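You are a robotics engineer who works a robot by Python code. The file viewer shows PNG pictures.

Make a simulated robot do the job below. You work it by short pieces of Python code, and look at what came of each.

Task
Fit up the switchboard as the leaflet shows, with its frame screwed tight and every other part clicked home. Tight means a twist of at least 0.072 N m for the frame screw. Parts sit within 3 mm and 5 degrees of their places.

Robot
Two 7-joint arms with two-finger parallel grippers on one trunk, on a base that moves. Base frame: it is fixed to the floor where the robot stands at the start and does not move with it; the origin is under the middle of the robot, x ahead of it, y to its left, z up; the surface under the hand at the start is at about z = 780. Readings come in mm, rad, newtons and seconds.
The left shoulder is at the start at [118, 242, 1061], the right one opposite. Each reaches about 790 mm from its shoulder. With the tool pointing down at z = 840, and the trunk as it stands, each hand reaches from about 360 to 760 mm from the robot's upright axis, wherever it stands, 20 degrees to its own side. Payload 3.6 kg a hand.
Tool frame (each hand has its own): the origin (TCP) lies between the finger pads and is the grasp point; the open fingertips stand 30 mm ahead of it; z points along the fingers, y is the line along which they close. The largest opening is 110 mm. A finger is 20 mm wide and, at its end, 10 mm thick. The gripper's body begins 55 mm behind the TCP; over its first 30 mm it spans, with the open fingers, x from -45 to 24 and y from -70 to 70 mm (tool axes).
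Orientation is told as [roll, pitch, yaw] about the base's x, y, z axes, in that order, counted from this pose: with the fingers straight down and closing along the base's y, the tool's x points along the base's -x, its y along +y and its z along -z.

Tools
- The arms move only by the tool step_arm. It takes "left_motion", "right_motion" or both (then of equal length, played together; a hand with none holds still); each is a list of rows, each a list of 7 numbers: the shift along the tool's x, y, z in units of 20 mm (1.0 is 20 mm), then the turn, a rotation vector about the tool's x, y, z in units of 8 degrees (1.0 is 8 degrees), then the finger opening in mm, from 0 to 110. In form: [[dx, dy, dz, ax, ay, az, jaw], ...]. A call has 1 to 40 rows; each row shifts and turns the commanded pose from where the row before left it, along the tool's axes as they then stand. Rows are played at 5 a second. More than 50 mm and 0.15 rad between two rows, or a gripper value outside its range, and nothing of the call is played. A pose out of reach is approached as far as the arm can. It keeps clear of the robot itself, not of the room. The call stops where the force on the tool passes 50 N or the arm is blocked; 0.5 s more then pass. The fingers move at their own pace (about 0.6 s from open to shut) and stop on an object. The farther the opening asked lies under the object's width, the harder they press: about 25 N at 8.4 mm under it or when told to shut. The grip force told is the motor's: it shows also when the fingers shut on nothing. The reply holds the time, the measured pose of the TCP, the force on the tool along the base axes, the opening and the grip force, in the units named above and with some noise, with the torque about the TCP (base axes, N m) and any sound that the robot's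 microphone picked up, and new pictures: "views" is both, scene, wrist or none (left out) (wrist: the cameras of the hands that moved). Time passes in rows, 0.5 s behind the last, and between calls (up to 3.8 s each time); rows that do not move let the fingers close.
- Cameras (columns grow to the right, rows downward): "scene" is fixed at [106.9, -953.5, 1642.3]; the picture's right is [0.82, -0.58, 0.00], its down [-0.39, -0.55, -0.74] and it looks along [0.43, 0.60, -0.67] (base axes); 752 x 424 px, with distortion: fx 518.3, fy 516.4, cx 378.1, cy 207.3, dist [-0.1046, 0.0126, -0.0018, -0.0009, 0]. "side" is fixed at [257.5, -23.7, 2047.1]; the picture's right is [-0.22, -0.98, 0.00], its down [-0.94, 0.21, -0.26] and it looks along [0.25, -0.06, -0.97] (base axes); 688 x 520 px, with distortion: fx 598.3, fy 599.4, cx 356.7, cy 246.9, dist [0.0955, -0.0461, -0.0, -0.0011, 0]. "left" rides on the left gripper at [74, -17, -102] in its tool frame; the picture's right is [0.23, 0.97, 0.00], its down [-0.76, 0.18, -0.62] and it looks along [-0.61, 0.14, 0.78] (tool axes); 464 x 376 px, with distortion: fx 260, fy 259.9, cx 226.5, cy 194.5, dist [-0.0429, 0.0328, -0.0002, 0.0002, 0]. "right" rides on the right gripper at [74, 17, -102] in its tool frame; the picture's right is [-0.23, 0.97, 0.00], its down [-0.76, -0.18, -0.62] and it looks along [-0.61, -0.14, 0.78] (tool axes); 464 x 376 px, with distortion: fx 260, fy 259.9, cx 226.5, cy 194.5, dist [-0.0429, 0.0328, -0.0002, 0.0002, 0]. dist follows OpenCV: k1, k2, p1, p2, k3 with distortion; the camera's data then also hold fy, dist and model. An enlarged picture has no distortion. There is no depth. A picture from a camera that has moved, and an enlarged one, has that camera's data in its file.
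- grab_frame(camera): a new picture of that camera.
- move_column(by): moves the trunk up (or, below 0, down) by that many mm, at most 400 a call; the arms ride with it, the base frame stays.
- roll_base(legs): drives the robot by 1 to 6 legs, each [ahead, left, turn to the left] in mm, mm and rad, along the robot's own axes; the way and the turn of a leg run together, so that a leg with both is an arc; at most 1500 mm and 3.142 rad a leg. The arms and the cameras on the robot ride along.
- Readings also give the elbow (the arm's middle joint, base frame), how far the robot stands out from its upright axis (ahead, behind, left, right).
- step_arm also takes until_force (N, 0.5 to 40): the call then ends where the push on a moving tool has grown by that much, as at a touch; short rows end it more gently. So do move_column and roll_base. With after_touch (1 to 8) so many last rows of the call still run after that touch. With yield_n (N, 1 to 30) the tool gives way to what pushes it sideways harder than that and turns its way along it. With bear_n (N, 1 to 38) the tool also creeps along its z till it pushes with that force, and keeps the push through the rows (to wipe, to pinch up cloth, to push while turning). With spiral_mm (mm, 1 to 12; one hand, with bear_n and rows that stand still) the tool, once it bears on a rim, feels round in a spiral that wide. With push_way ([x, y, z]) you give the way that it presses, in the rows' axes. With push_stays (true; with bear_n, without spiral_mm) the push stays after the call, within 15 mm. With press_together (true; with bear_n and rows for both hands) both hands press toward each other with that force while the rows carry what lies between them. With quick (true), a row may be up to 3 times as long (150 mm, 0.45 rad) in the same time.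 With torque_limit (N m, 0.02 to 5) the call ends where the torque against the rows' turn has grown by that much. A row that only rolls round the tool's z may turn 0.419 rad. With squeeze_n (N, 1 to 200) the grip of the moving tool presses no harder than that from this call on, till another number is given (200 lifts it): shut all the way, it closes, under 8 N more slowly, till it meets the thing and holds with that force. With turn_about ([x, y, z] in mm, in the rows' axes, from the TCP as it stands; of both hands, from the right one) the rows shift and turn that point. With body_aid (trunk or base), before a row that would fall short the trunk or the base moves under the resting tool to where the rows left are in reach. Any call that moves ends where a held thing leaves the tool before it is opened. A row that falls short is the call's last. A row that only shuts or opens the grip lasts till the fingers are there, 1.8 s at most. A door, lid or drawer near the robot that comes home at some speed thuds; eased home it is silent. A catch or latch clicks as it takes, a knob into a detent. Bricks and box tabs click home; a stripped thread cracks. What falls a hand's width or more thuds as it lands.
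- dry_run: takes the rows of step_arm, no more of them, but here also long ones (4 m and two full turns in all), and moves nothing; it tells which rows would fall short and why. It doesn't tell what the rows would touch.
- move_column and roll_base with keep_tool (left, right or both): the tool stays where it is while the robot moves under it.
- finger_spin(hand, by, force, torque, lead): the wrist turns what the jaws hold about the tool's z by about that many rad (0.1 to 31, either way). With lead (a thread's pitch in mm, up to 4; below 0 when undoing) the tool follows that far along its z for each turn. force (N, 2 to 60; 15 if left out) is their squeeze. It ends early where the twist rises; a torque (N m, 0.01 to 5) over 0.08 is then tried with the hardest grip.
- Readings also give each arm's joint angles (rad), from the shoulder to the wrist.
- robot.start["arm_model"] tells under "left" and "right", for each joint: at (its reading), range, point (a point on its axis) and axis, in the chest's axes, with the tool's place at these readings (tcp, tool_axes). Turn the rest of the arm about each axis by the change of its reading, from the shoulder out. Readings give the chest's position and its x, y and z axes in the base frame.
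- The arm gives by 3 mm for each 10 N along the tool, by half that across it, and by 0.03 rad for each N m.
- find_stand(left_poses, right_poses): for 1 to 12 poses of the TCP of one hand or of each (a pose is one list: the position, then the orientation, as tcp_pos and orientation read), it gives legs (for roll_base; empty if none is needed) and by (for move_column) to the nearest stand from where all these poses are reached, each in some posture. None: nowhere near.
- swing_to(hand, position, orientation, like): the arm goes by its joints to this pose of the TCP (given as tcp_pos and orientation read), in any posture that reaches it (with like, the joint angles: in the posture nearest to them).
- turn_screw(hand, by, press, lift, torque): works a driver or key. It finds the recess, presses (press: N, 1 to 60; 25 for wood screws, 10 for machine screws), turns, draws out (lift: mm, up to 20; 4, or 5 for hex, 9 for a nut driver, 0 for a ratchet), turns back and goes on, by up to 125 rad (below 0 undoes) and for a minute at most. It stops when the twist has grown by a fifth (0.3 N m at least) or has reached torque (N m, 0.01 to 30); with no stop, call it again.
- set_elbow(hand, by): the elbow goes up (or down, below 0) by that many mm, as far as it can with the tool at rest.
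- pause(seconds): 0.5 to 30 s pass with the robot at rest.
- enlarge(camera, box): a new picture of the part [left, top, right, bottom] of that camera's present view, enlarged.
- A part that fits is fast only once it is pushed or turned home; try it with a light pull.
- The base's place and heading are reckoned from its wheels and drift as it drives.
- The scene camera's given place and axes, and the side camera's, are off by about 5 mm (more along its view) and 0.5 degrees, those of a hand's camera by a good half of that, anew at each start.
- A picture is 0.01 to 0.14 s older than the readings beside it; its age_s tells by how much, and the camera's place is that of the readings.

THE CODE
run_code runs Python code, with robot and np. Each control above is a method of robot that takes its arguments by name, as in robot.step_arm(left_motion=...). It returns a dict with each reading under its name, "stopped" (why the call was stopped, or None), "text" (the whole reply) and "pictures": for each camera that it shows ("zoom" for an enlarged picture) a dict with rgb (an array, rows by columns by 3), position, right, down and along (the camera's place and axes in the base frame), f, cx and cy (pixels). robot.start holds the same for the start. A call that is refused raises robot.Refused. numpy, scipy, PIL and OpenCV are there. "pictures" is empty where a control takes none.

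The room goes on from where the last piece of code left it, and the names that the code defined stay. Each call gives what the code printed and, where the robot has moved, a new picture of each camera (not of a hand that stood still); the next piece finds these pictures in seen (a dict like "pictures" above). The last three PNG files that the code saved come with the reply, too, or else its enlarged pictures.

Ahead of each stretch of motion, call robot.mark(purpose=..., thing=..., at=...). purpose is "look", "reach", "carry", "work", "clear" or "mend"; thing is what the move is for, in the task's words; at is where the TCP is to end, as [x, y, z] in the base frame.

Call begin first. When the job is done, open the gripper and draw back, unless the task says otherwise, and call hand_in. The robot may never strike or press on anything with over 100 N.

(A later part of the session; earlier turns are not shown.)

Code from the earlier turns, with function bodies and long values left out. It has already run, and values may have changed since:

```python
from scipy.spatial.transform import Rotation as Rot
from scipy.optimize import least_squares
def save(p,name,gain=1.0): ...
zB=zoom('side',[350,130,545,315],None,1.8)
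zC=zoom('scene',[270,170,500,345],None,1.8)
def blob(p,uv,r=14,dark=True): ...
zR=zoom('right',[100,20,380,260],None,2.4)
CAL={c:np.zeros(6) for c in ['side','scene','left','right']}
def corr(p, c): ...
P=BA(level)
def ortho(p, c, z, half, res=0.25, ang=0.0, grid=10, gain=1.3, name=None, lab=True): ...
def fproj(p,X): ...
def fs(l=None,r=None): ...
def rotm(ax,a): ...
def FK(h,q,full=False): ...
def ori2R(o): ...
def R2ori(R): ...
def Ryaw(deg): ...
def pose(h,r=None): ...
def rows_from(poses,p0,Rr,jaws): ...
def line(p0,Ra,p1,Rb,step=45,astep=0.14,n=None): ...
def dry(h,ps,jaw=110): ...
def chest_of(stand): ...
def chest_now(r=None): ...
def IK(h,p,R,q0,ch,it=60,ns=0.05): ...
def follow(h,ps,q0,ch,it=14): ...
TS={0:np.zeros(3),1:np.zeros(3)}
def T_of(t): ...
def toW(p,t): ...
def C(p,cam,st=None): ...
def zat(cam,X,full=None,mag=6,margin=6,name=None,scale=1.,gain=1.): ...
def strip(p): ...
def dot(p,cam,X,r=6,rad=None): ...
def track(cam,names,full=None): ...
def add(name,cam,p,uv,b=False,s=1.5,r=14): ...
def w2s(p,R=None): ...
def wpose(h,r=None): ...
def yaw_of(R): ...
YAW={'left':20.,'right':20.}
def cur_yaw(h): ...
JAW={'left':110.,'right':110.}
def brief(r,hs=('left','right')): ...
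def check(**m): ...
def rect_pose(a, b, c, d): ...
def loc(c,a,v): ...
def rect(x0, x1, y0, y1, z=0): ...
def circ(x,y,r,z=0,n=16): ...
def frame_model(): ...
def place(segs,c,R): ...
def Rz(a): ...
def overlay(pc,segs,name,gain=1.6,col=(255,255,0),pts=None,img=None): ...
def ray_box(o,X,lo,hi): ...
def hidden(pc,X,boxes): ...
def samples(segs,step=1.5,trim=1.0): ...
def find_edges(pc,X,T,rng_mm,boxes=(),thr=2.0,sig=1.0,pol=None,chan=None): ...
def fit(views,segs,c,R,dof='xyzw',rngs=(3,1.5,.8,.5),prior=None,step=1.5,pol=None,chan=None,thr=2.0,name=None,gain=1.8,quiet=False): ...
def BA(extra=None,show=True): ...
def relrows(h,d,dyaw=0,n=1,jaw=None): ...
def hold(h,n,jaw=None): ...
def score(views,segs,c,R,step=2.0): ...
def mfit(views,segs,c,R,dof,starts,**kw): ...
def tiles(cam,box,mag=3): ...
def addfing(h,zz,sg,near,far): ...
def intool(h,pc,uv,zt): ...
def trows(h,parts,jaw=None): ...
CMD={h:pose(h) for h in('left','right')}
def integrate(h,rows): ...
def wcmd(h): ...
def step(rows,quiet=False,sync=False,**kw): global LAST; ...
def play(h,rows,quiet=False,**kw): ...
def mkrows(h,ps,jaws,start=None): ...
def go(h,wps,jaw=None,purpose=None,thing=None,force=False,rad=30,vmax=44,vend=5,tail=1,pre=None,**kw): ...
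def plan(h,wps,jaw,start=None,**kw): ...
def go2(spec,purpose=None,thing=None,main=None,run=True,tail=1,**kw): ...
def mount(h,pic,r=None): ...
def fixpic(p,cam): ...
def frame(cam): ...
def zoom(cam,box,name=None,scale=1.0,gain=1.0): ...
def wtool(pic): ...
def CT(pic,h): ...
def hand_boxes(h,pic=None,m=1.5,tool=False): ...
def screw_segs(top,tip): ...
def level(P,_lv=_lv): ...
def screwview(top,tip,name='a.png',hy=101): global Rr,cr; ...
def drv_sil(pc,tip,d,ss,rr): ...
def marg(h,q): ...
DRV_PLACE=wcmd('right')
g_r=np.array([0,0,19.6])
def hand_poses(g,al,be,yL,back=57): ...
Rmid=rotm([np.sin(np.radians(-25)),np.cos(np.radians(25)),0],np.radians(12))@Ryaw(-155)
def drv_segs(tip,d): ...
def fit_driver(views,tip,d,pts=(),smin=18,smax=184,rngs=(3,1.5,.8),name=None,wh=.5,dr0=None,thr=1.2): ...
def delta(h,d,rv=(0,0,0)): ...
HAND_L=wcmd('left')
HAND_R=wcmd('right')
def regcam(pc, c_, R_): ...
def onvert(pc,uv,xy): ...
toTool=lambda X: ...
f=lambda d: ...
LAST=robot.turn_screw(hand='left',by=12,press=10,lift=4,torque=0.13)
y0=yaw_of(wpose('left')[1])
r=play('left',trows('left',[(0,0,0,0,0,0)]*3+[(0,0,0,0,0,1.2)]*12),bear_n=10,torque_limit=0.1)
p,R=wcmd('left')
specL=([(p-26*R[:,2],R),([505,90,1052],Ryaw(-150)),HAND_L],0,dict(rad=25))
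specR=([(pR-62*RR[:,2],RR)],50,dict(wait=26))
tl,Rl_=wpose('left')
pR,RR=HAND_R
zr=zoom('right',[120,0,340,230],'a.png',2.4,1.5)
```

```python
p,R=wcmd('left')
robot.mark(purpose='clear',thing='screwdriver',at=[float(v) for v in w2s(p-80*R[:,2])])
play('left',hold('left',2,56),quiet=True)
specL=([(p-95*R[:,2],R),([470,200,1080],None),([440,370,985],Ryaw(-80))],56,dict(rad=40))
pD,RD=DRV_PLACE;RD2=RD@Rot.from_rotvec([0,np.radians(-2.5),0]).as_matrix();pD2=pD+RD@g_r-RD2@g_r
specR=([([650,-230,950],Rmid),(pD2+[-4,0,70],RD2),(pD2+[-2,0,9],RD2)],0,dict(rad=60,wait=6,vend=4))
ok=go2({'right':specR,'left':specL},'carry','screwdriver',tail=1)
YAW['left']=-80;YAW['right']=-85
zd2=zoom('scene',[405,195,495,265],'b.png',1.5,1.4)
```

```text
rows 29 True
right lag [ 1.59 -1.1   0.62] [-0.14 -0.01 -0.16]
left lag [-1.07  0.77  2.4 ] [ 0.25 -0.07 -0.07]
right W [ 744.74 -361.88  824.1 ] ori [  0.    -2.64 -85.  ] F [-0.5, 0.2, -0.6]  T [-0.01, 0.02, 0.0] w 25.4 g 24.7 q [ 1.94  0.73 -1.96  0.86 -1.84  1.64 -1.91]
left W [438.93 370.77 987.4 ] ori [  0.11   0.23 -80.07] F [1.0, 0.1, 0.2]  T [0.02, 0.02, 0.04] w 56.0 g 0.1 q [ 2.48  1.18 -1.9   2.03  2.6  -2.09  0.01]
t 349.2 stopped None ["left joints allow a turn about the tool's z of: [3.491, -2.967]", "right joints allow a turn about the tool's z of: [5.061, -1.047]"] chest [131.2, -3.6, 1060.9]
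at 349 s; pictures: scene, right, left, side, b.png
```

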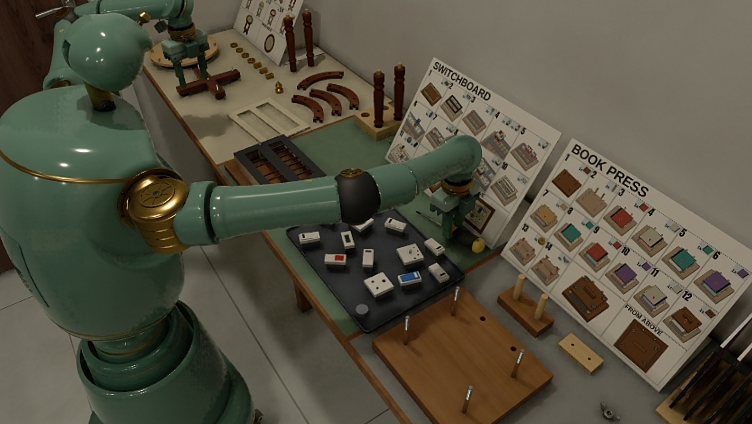

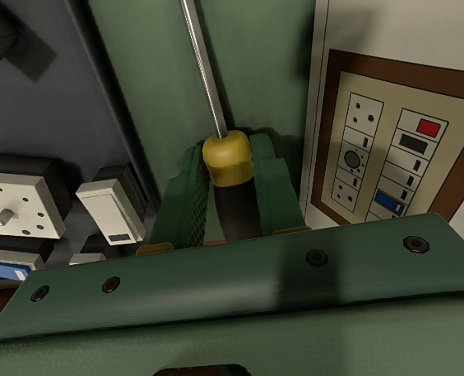

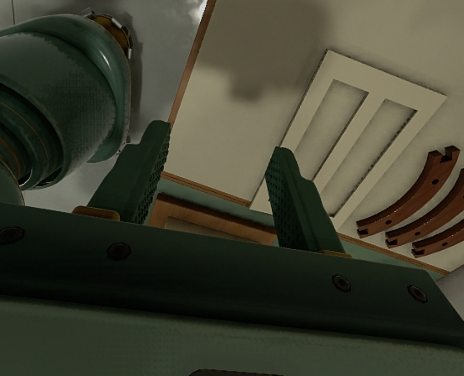

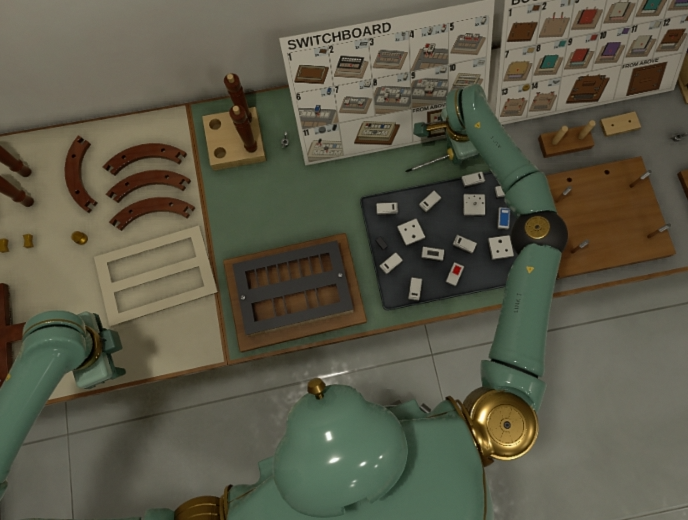

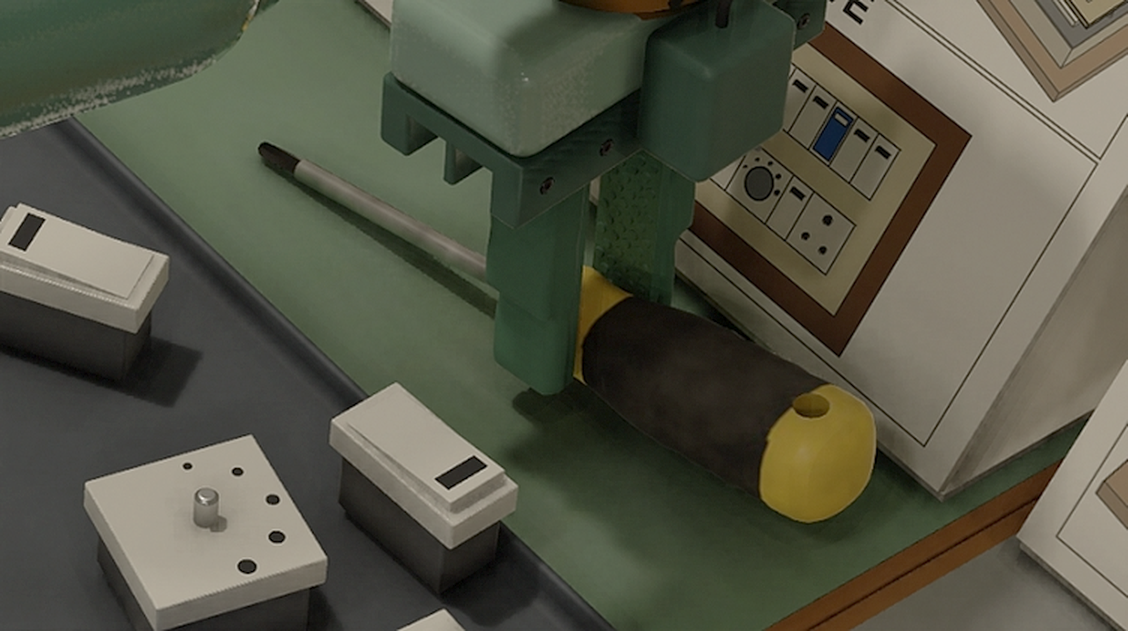

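```python
RD3=RD@Rot.from_rotvec([0,np.radians(1.0),0]).as_matrix()
go('right',[(pD+[-2,0,2],RD3),(pD+[-2,0,-1.5],RD3)],0,vmax=8,vend=1.5,rad=2,until_force=4,tail=0)
zd2=zoom('scene',[405,195,495,265],'b.png',1.5,1.4)
```

```text
rows 2
right lag [0. 0. 0.] [0. 0. 0.]
right W [ 743.74 -361.98  817.3 ] ori [  0.17   0.46 -84.83] F [-0.3, -0.4, 0.9]  T [0.02, 0.01, 0.0] w 25.4 g 24.9 q [ 1.92  0.74 -1.94  0.84 -1.8   1.63 -1.94]
t 350.4 stopped stopped in row 2 (right hand): the force on the tool changed by as much as was asked; the commanded pose now lies on the row's line, as far along as the tool got ["right joints allow a turn about the tool's z of: [5.061, -1.047]", "stopped in row 2 (right hand): the force on the tool changed by as much as was asked; the commanded pose now lies on the row's line, as far along as the tool got"] chest [131.2, -3.7, 1060.9]
at 350 s; pictures: scene, right, side, b.png
```

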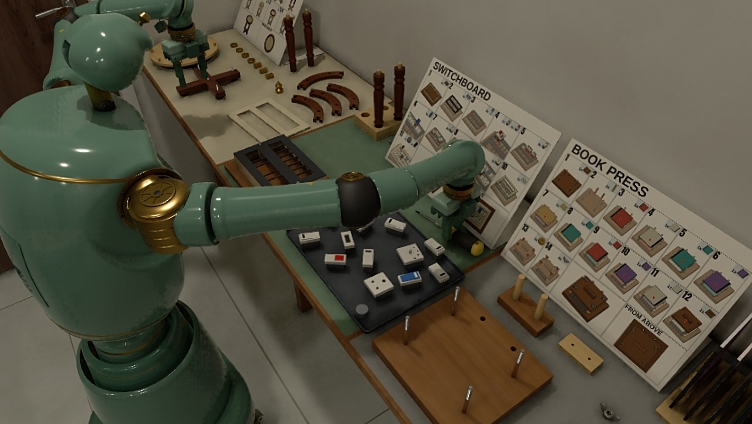

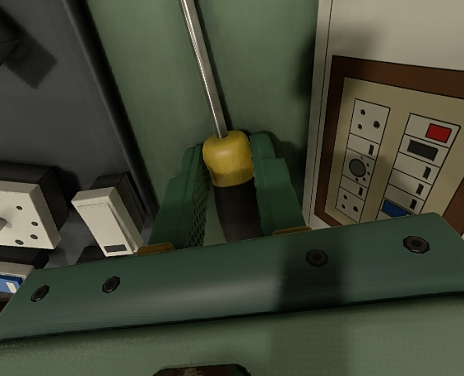

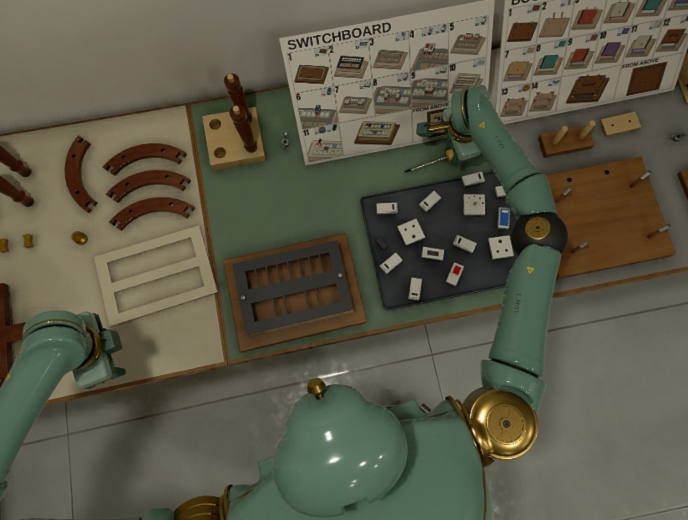

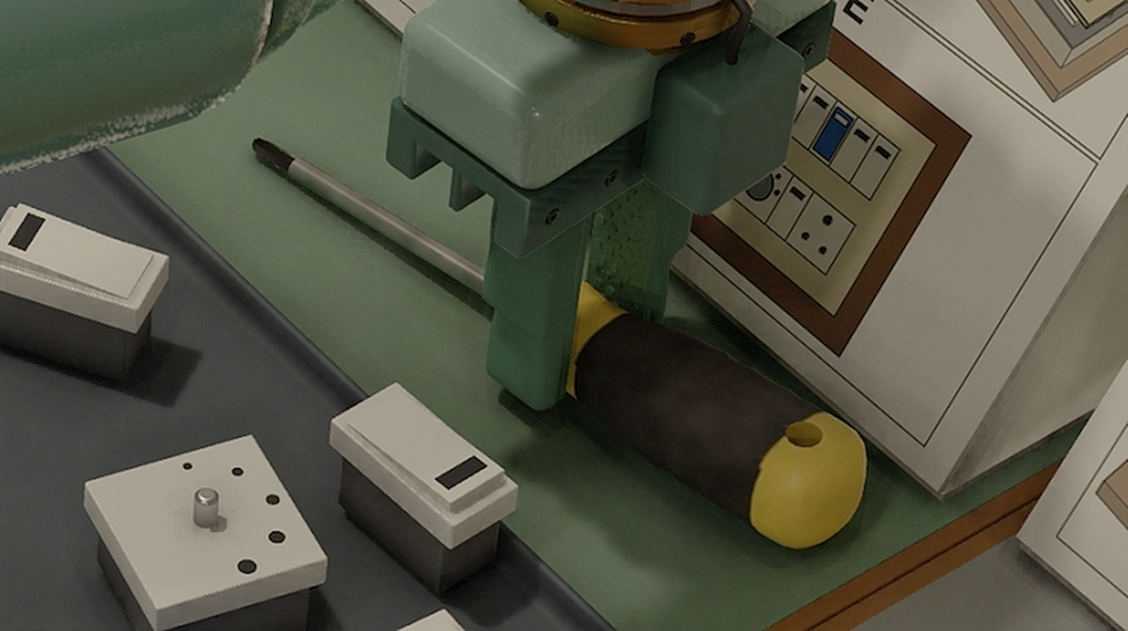

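```python
zR['stand']=0;zB['stand']=0
ZT=P['sA0'][2];print(ZT,P['m1'][2])
zt=zoom('side',[360,165,535,310],None,1.8)
ortho(C(zt,'side'),[555,-300,ZT],ZT,(140,185),0.3,0,grid=20,name='a.png',gain=1.3)
ortho(C(zC,'scene'),[555,-300,ZT],ZT,(140,185),0.3,0,grid=20,name='b.png',gain=1.3)
zoom('scene',[318,245,378,275],'c.png',1.6,1.6)
```

```text
815.7153183822919 819.2084642736866
at 350 s; pictures: a.png, b.png, c.png
```

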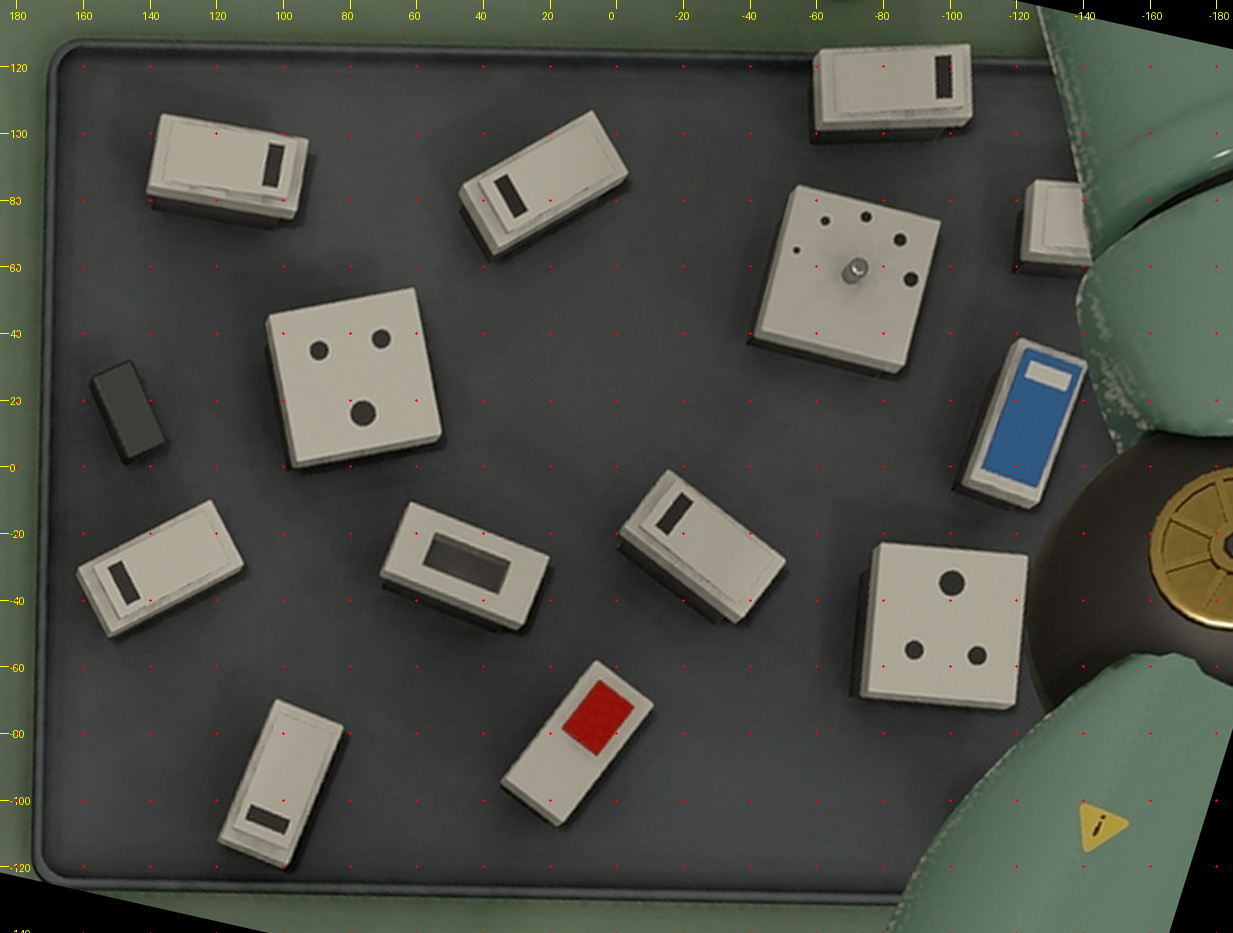

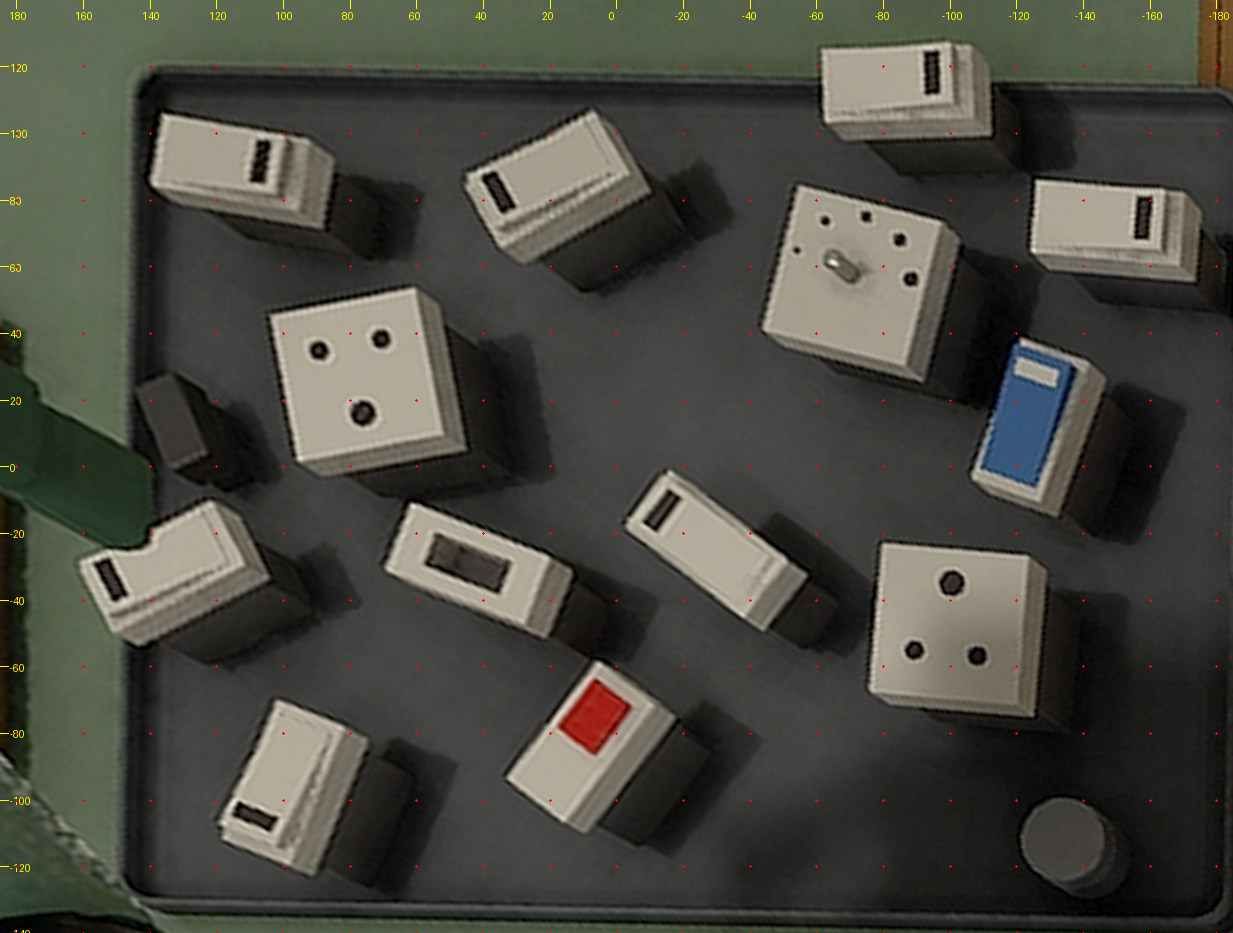

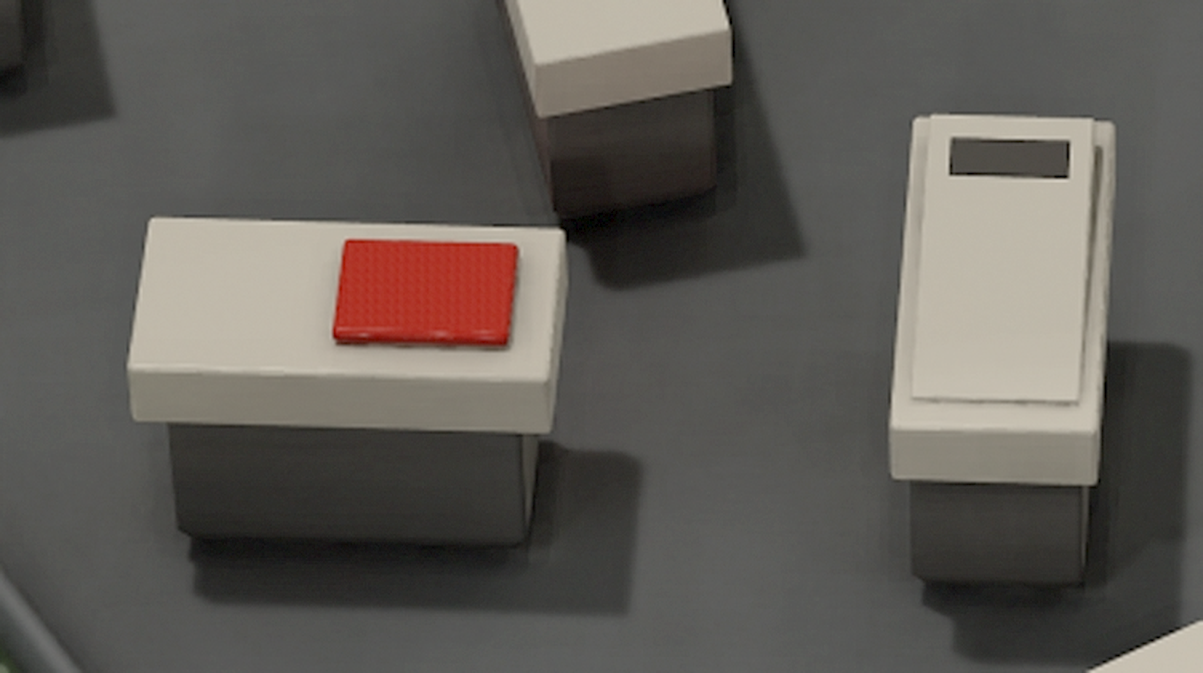

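```python
import inspect
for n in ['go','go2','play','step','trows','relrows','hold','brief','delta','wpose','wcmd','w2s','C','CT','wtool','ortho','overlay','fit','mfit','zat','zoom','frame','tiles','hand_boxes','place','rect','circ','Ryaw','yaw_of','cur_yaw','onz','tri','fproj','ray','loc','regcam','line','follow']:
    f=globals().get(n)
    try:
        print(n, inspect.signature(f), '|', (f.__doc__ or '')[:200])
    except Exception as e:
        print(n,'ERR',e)
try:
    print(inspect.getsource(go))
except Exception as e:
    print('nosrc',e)
print(CMD,JAW,YAW)
brief(LAST)
```

```text
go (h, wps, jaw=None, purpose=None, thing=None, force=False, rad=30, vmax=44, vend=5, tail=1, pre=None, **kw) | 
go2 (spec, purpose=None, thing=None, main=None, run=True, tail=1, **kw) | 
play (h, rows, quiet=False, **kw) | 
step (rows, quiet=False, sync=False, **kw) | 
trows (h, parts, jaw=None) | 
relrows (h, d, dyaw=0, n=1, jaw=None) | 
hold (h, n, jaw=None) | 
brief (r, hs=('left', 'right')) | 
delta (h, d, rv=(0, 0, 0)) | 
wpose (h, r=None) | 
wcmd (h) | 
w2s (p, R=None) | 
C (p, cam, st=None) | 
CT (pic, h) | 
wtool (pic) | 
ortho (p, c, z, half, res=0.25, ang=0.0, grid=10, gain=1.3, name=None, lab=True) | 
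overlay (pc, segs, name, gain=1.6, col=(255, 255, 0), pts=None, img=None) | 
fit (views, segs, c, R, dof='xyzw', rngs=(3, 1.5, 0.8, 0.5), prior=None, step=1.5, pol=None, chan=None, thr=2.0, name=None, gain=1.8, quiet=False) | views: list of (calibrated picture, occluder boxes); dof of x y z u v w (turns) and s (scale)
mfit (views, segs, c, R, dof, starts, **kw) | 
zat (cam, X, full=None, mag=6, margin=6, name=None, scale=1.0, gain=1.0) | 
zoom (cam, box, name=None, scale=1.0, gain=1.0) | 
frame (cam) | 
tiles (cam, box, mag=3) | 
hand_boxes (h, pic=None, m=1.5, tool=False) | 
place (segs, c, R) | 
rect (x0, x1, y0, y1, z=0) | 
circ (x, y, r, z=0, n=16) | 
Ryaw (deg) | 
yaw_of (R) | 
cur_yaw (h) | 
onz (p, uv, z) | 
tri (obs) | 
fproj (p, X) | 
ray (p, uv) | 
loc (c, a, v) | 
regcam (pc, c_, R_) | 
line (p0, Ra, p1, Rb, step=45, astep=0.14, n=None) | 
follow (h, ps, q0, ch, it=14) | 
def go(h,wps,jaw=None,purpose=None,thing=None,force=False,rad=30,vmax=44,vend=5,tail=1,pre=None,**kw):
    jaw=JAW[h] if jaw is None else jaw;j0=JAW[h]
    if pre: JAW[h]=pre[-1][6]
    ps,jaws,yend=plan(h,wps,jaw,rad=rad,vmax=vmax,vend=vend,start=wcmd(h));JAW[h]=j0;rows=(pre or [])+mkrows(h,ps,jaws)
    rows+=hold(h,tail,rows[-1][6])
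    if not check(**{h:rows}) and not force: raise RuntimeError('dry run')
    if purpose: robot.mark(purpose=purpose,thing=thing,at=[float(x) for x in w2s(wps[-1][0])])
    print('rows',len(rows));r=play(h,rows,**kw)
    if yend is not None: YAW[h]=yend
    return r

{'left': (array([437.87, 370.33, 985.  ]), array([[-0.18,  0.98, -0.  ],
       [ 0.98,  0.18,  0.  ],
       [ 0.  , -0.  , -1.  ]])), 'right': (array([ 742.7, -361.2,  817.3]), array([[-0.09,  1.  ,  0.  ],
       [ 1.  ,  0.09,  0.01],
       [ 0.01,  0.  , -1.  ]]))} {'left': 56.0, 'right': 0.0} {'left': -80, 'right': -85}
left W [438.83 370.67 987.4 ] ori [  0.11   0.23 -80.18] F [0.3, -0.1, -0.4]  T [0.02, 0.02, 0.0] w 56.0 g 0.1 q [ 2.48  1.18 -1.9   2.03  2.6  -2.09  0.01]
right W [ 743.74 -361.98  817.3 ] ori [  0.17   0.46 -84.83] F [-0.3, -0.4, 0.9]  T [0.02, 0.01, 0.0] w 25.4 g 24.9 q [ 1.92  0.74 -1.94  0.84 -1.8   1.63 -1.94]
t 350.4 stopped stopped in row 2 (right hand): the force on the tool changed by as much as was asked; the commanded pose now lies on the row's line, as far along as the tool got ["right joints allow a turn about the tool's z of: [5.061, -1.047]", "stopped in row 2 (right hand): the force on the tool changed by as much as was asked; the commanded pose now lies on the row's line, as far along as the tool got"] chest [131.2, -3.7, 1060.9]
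at 350 s; pictures: none, as the robot has not moved
```

```python
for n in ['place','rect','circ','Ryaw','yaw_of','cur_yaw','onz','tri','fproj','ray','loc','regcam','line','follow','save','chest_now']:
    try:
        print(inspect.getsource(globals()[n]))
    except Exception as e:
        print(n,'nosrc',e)
print(CAL, TS)
ps=frame('side'); pr=frame('right'); pc_=frame('scene')
print(type(ps), ps.keys())
```

```text
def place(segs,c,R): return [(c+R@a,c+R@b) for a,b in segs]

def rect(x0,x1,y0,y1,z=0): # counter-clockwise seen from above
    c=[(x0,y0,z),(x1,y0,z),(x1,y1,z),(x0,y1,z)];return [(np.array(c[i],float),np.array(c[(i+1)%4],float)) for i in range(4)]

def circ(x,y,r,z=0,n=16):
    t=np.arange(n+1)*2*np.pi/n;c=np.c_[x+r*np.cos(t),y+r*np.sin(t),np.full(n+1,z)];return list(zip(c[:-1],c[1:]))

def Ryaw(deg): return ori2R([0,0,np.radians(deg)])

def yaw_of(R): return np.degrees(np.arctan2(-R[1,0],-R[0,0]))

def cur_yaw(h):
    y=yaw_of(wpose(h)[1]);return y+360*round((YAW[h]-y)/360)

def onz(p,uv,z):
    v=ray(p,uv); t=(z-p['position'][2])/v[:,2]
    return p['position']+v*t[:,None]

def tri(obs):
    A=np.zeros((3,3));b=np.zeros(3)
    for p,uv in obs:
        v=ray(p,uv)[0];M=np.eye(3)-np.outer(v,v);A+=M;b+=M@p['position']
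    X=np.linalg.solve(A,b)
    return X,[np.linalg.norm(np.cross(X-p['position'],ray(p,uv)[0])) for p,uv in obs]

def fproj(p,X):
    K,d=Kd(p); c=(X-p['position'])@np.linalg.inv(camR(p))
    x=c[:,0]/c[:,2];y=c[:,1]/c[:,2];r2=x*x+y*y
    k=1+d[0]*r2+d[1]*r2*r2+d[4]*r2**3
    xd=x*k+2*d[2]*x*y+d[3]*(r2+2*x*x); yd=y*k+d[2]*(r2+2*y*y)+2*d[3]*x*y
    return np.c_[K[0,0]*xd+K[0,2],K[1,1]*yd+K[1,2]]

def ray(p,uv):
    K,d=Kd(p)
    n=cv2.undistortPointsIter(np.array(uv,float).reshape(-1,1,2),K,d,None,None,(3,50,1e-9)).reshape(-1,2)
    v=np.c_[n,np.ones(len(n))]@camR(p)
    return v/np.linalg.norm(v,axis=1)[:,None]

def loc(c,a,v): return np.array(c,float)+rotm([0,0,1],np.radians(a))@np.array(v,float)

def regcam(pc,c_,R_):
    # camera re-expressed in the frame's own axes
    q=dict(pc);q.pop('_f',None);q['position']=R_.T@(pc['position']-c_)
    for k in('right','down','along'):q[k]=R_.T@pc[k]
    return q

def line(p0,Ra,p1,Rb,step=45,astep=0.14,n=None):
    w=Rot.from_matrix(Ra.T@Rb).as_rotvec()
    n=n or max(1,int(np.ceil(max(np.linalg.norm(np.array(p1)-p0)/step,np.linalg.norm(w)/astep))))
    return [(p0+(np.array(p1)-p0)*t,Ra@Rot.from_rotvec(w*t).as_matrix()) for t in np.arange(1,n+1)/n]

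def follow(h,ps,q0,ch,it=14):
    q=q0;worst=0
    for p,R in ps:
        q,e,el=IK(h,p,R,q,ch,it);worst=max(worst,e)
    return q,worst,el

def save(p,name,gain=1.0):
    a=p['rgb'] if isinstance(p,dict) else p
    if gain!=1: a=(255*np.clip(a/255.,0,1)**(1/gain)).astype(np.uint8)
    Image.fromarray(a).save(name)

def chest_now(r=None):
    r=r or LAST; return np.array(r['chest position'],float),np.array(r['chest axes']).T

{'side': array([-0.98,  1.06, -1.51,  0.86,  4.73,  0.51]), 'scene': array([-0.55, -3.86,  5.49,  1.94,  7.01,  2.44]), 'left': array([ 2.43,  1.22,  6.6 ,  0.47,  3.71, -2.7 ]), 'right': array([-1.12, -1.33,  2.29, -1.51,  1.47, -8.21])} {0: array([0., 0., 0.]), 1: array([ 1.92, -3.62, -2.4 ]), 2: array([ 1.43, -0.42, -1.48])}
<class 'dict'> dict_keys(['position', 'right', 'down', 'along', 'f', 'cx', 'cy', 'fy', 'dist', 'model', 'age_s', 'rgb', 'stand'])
at 350 s; pictures: none, as the robot has not moved
```

```python
save(ps,'side.png',1.3); 
X=np.array([[430,-130,816],[700,-130,816],[430,-480,816],[700,-480,816]],float)
z1=zat('side',X,name='zs.png',scale=1.6,gain=1.3)
z2=zat('scene',X,name='zc.png',scale=1.6,gain=1.3)
```

```text
at 350 s; pictures: side.png, zs.png, zc.png
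```

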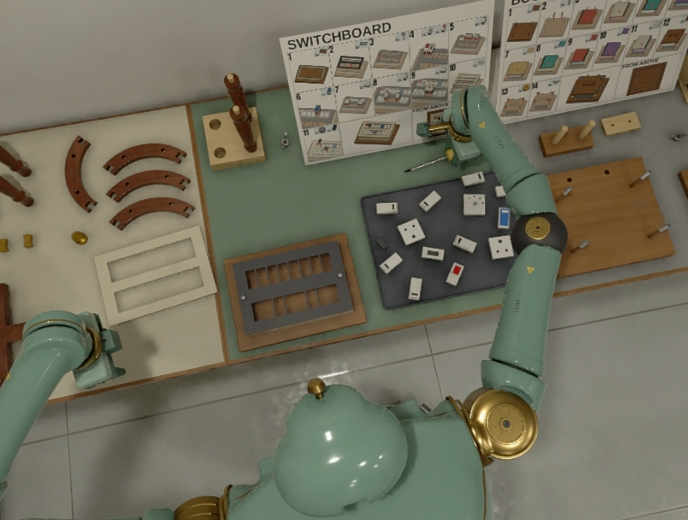

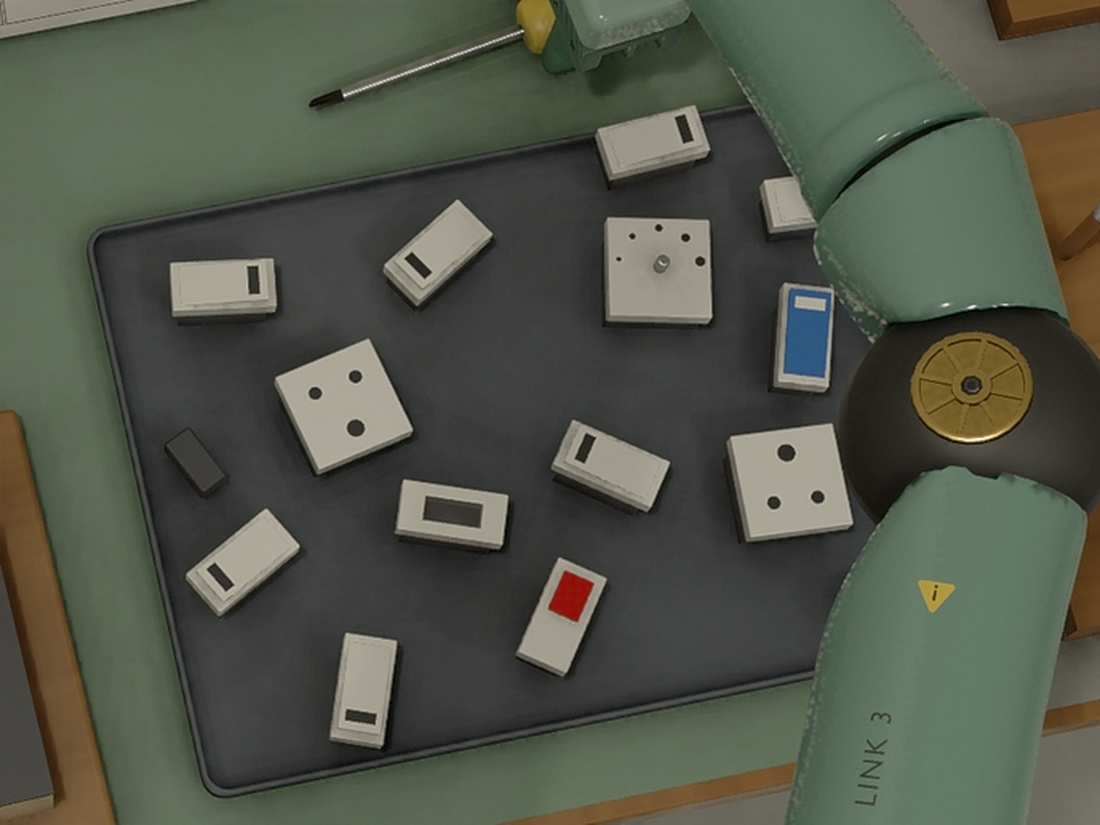

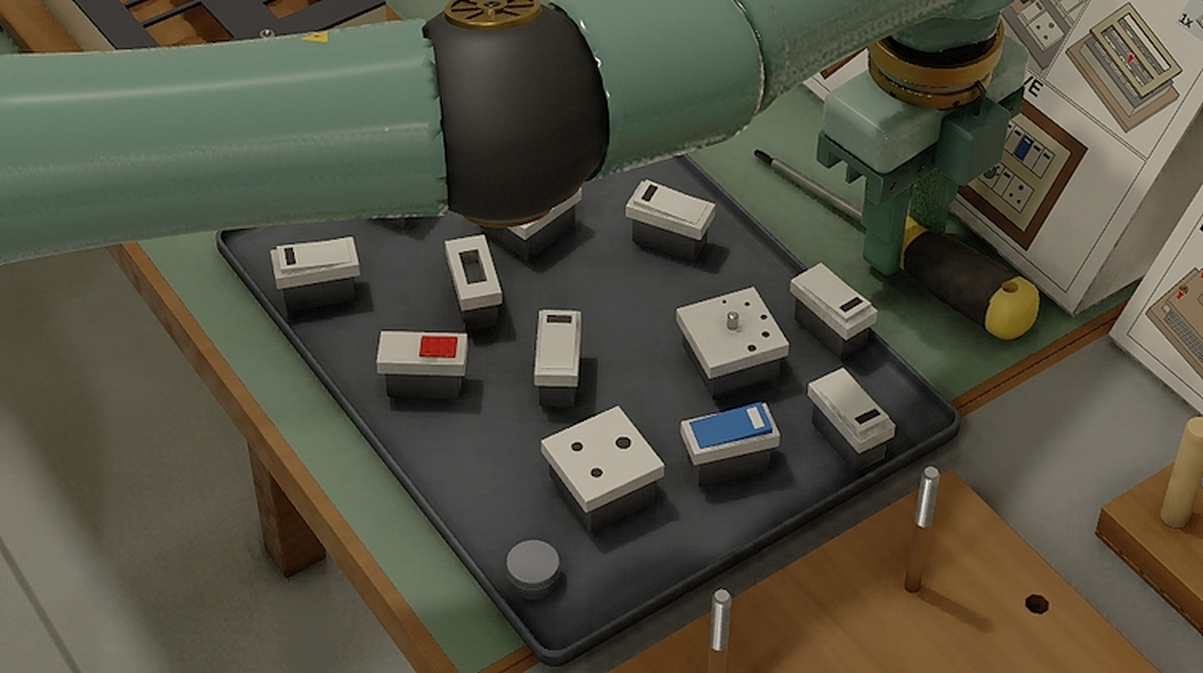

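```python
MOD={'red':(473,-288,-37),'fh':(526,-256,69),'m1':(460,-199,158),'m2':(525,-164,117),'m3':(645,-183,-99),'m4':(640,-279,119),'m5':(670,-384,-88),'m6':(629,-447,-94),'m7':(532,-327,52),'blue':(569,-423,-20),'sA':(582,-222,-170),'sB':(508,-400,-5),'reg':(612,-370,-14)}
x,y,a=MOD['red']
Xr=np.array([[x+dx,y+dy,z] for dx in(-30,30) for dy in(-30,30) for z in(785,816)],float)
za=zat('side',Xr,name='a.png',scale=1.3,gain=1.5); zb=zat('scene',Xr,name='b.png',scale=1.3,gain=1.5)
print(za['f'],zb['f'])
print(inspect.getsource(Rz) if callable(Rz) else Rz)
```

```text
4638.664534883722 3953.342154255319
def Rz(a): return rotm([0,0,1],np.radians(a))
at 350 s; pictures: a.png, b.png
```

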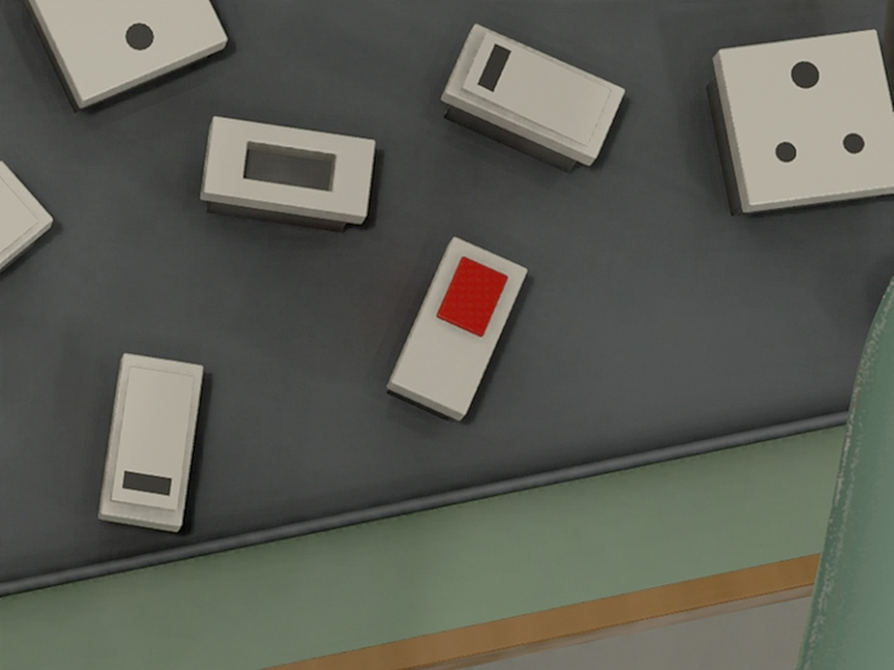

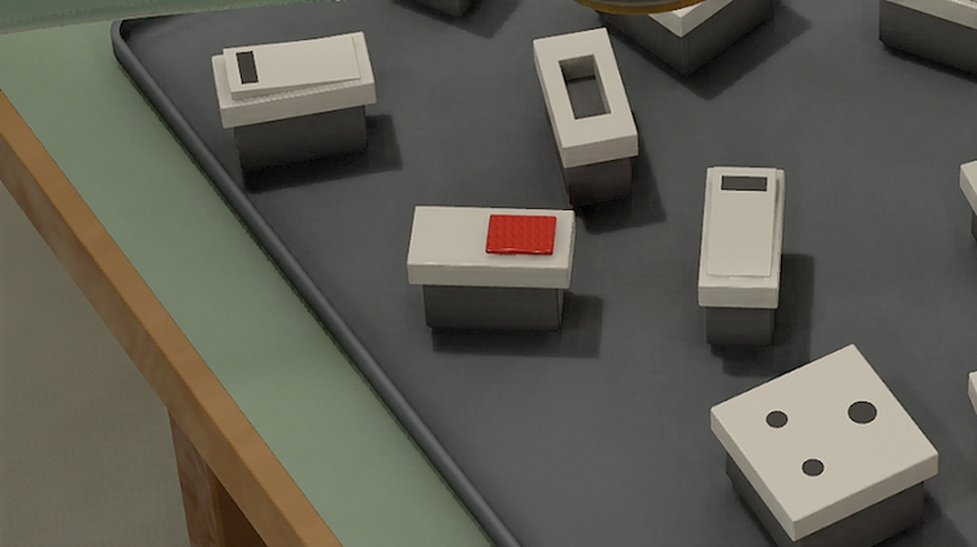

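```python
def box_edges(hx,hy,z0,z1,cam,top=True,bottom=True,vert=True):
    """visible edges of a box (local) seen from cam (local); returns keys"""
    out=[]
    vis={'+x':cam[0]>hx,'+y':cam[1]>hy,'-x':cam[0]<-hx,'-y':cam[1]<-hy}
    cs=[(1,-1),(1,1),(-1,1),(-1,-1)];fs=['+x','+y','-x','-y']
    for i,f in enumerate(fs):
        a,b=cs[i],cs[(i+1)%4]
        if top: out.append(((*a,1),(*b,1)))
        if bottom and vis[f]: out.append(((*a,0),(*b,0)))
        if vert and vis[f]!=vis[fs[(i+1)%4]]: out.append(((*b,0),(*b,1)))
    return out
def key2seg(keys,hx,hy,z0,z1):
    f=lambda k:np.array([k[0]*hx,k[1]*hy,z1 if k[2] else z0],float)
    return [(f(a),f(b)) for a,b in keys]
def gfit(views,model,x0,free,rngs=(3,1.5,.8,.5),thr=2.0,step=1.5,prior=None,name=None,quiet=False,gain=1.6,chan=None):
    """model(x,campos,xref)-> list of world segs (same topology for the same xref)"""
    x=np.array(x0,float);free=list(free);xi=x.copy()
    for rg in rngs:
        xr=x.copy();D=[]
        for pc,bx in views:
            sg=model(xr,pc['position'],xr);ii=[];tt=[]
            for i,(a,b) in enumerate(sg):
                L=np.linalg.norm(b-a);tr=min(1.,L*.3)
                for s in np.linspace(tr,L-tr,max(1,int(L/step))): ii.append(i);tt.append(s/L)
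            ii=np.array(ii);tt=np.array(tt)[:,None];A=np.array([s[0] for s in sg]);B=np.array([s[1] for s in sg])
            X=A[ii]+(B-A)[ii]*tt;T=(B-A)[ii];T/=np.linalg.norm(T,axis=1)[:,None]
            e,n,ok,ppm=find_edges(pc,X,T,rg,bx,thr,chan=chan);D.append((pc,ii[ok],tt[ok],e[ok],n[ok],ppm))
        def f(v):
            y=xr.copy();y[free]=v;r=[]
            for pc,ii,tt,e,n,ppm in D:
                if len(ii)==0: continue
                sg=model(y,pc['position'],xr);A=np.array([s[0] for s in sg]);B=np.array([s[1] for s in sg])
                r.append(((fproj(pc,A[ii]+(B-A)[ii]*tt)-e)*n).sum(1)/ppm)
            r.append((v-xi[free])*(1e-3 if prior is None else .1/np.array(prior)));return np.concatenate(r)
        s=least_squares(f,x[free],loss='cauchy',f_scale=max(.08,rg*.15));x[free]=s.x
    r=s.fun[:-len(free)];gfit.q=(len(r),float(np.median(np.abs(r))),float((np.abs(r)<.2).mean()))
    if not quiet: print('gfit',x.round(2),'n %d med %.3f inl %.2f'%gfit.q)
    if name:
        for k,(pc,_) in enumerate(views):
            overlay(pc,model(x,pc['position'],x),name%k if '%' in name else name,gain)
            if '%' not in name: break
    return x
def RM(x): return Rz(x[3])@Rot.from_euler('xy',x[4:6],degrees=True).as_matrix()
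# x: cx cy cz yaw rx ry hx hy th
def modm(x,cam,xr,sides=True):
    cl=RM(xr).T@(cam-xr[:3]);k=box_edges(xr[6],xr[7],-xr[8],0,cl,bottom=sides,vert=sides)
    return place(key2seg(k,x[6],x[7],-x[8],0),x[:3],RM(x))
A_=C(za,'side');B_=C(zb,'scene')
for nm in('red','fh','m7','m1','sB'):
    x,y,a=MOD[nm]
    x0=[x,y,815.7,a,0,0,22.5,22.3 if nm[0]=='s' else 11,8]
    r=gfit([(A_,[])],modm,x0,[0,1,3],quiet=True)
    r=gfit([(A_,[]),(B_,[])],modm,r,[0,1,2,3],rngs=(2,1),quiet=True)
    r=gfit([(A_,[]),(B_,[])],modm,r,[0,1,2,3,6,7,8],rngs=(1,.6,.5),name='f%d.png' if nm=='red' else None)
```

```text
gfit [ 472.66 -289.14  815.36  -37.69    0.      0.     22.57   10.97    8.29] n 222 med 0.031 inl 0.97
gfit [ 526.1  -255.27  815.4    68.36    0.      0.     22.45   11.13    8.58] n 213 med 0.028 inl 0.82
gfit [ 532.13 -327.    814.2    52.34    0.      0.     22.51   10.99    7.08] n 204 med 0.034 inl 0.87
gfit [ 460.47 -199.87  815.29  158.04    0.      0.     22.53   10.98    8.16] n 234 med 0.047 inl 0.88
gfit [ 508.13 -399.61  815.02   -5.04    0.      0.     22.26   22.18    8.33] n 284 med 0.022 inl 0.88
at 350 s; pictures: f0.png, f1.png
```

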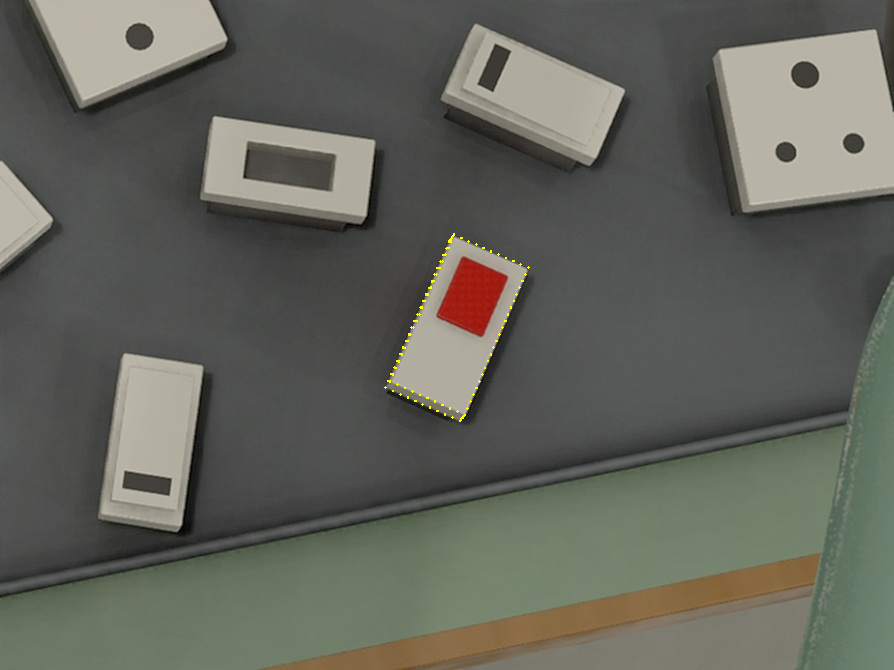

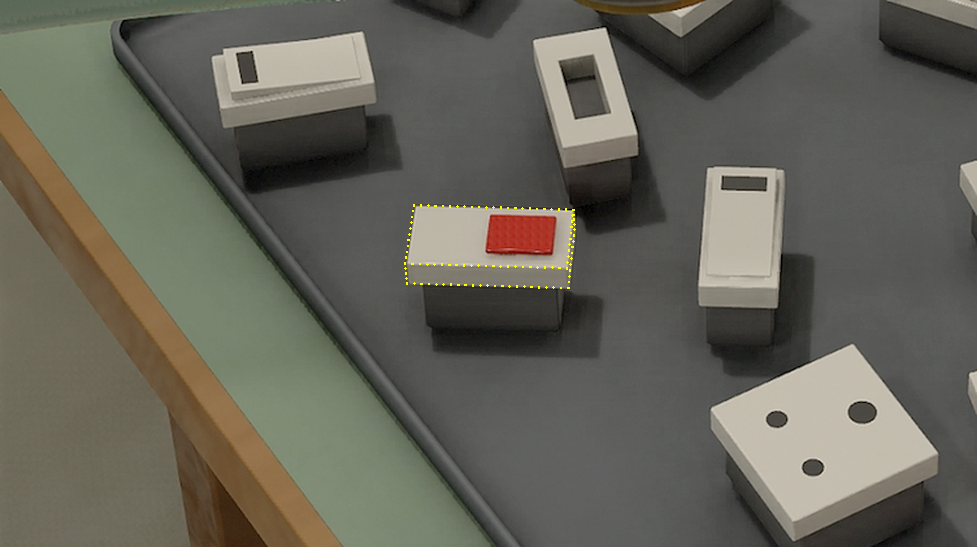

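```python
MP={}
fs=frame('side');fc=frame('scene')
def mdim(nm): return (22.5,22.25 if nm in('sA','sB','reg') else 11.0,8.3)
ztC=C(zt,'side')
for nm,(x,y,a) in MOD.items():
    Xr=np.array([[x+dx,y+dy,z] for dx in(-30,30) for dy in(-30,30) for z in(785,816)],float)
    v=C(zat('side',Xr,full=fs,scale=1.3),'side') if nm not in('m6',) else ztC
    x0=[x,y,815.3,a,0,0,*mdim(nm)]
    r=gfit([(v,[])],modm,x0,[0,1,3],quiet=True);r0=gfit([(ztC,[])],modm,x0,[0,1,3],quiet=True)
    MP[nm]=r;print(nm,r[:4].round(2),np.round(gfit.q,2),'early',r0[:4].round(2))
# body of red in the scene view
def bodym(x,cam,xr):
    cl=RM(xr).T@(cam-xr[:3]);k=box_edges(xr[6],xr[7],-xr[8],-15,cl,top=False)
    return place(key2seg(k,x[6],x[7],-x[8],-16),x[:3],RM(x))
for nm in('red','m7','fh','m1','sB'):
    r=MP[nm].copy();r=gfit([(A_,[]),(B_,[])],modm,r,[0,1,2,3],rngs=(1,.6),quiet=True);r[6:9]=19,(20.5 if nm=='sB' else 9.3),31
    gfit([(B_,[])],bodym,r,[6,7,8],rngs=(2,1,.6),thr=1,name='f0.png' if nm=='red' else None,gain=2.2,prior=[1,1,3])
def poly(c,a,x0,x1,y0,y1): return np.array([loc([c[0],c[1],0],a,(x,y,0))[:2] for x,y in((x0,y0),(x1,y0),(x1,y1),(x0,y1))])
def pdist(P1,P2):
    best=-1e9
    def sd(p,a,b):
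        t=np.clip((p-a)@(b-a)/((b-a)@(b-a)),0,1);return np.linalg.norm(p-a-t*(b-a))
    for A,B in((P1,P2),(P2,P1)):
        for i in range(4):
            e=A[(i+1)%4]-A[i];n=np.array([e[1],-e[0]])/np.linalg.norm(e);best=max(best,((B-A[i])@n).min())
    if best<0: return best
    return min(sd(p,B[i],B[(i+1)%4]) for A,B in((P1,P2),(P2,P1)) for p in A for i in range(4))
for nm,r in MP.items():
    o=[]
    for s in(1,-1):
        F=poly(r,r[3],*sorted((s*27,s*37.5)),-10,10)
        d=sorted((round(pdist(F,poly(q,q[3],-q[6],q[6],-q[7],q[7])),1),k) for k,q in MP.items() if k!=nm);o.append(d[0])
    print(nm,o)
```

```text
red [ 472.6  -289.1   815.3   -37.69] [112.     0.04   0.96] early [ 472.67 -289.13  815.3   -37.71]
fh [ 525.97 -255.2   815.3    68.43] [129.     0.05   0.91] early [ 526.07 -255.32  815.3    68.43]
m1 [ 460.46 -199.88  815.3   157.83] [111.     0.05   0.93] early [ 460.46 -199.88  815.3   157.84]
m2 [ 525.12 -163.46  815.3   117.19] [139.     0.06   0.94] early [ 525.24 -163.41  815.3   117.29]
m3 [ 646.28 -183.82  815.3  -100.05] [139.     0.06   0.88] early [ 646.4  -183.81  815.3   -99.99]
m4 [ 641.35 -278.89  815.3   119.86] [140.     0.04   0.94] early [ 641.47 -278.81  815.3   119.91]
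m5 [ 670.1  -384.15  815.3   -88.23] [138.     0.04   0.93] early [ 670.21 -384.07  815.3   -88.16]
m6 [ 628.5  -447.23  815.3   -94.74] [78.    0.05  0.86] early [ 628.5  -447.23  815.3   -94.74]
m7 [ 531.89 -326.84  815.3    52.3 ] [140.     0.04   0.92] early [ 531.98 -326.81  815.3    52.36]
blue [ 569.   -424.05  815.3   -19.67] [141.     0.05   0.94] early [ 569.07 -423.96  815.3   -19.59]
sA [ 582.53 -221.77  815.3  -169.36] [181.     0.07   0.96] early [ 582.68 -221.76  815.3  -169.32]
sB [ 507.96 -399.64  815.3    -5.04] [181.     0.04   0.96] early [ 508.03 -399.57  815.3    -5.07]
reg [ 612.46 -370.46  815.3   -14.33] [183.     0.06   0.91] early [ 612.49 -370.4   815.3   -14.22]
gfit [ 472.66 -289.12  815.33  -37.69    0.      0.     18.75    9.18   31.24] n 40 med 0.062 inl 0.80
gfit [ 532.13 -327.03  814.18   52.33    0.      0.     12.59    9.76   37.47] n 41 med 0.076 inl 0.61
gfit [ 526.22 -255.32  815.31   68.36    0.      0.     22.94    8.59   24.94] n 46 med 0.042 inl 0.87
gfit [ 460.47 -199.86  815.35  158.02    0.      0.     18.84    9.13   29.01] n 41 med 0.140 inl 0.66
gfit [ 508.02 -399.63  815.13   -4.98    0.      0.     19.23   20.93   31.49] n 30 med 0.100 inl 0.77
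red [(np.float64(21.5), 'm7'), (np.float64(47.4), 'm1')]
fh [(np.float64(10.8), 'sA'), (np.float64(9.7), 'red')]
m1 [(np.float64(73.2), 'm2'), (np.float64(31.2), 'm2')]
m2 [(np.float64(57.1), 'm1'), (np.float64(12.9), 'sA')]
m3 [(np.float64(24.6), 'sA'), (np.float64(57.2), 'sA')]
m4 [(np.float64(12.9), 'sA'), (np.float64(39.8), 'reg')]
m5 [(np.float64(20.3), 'm6'), (np.float64(19.4), 'reg')]
m6 [(np.float64(43.3), 'blue'), (np.float64(12.0), 'reg')]
m7 [(np.float64(21.7), 'fh'), (np.float64(15.4), 'sB')]
blue [(np.float64(11.4), 'm6'), (np.float64(1.6), 'sB')]
sA [(np.float64(3.0), 'fh'), (np.float64(13.9), 'm3')]
sB [(np.float64(4.4), 'blue'), (np.float64(55.9), 'm7')]
reg [(np.float64(7.4), 'm5'), (np.float64(40.6), 'blue')]
at 350 s; pictures: f0.png
```

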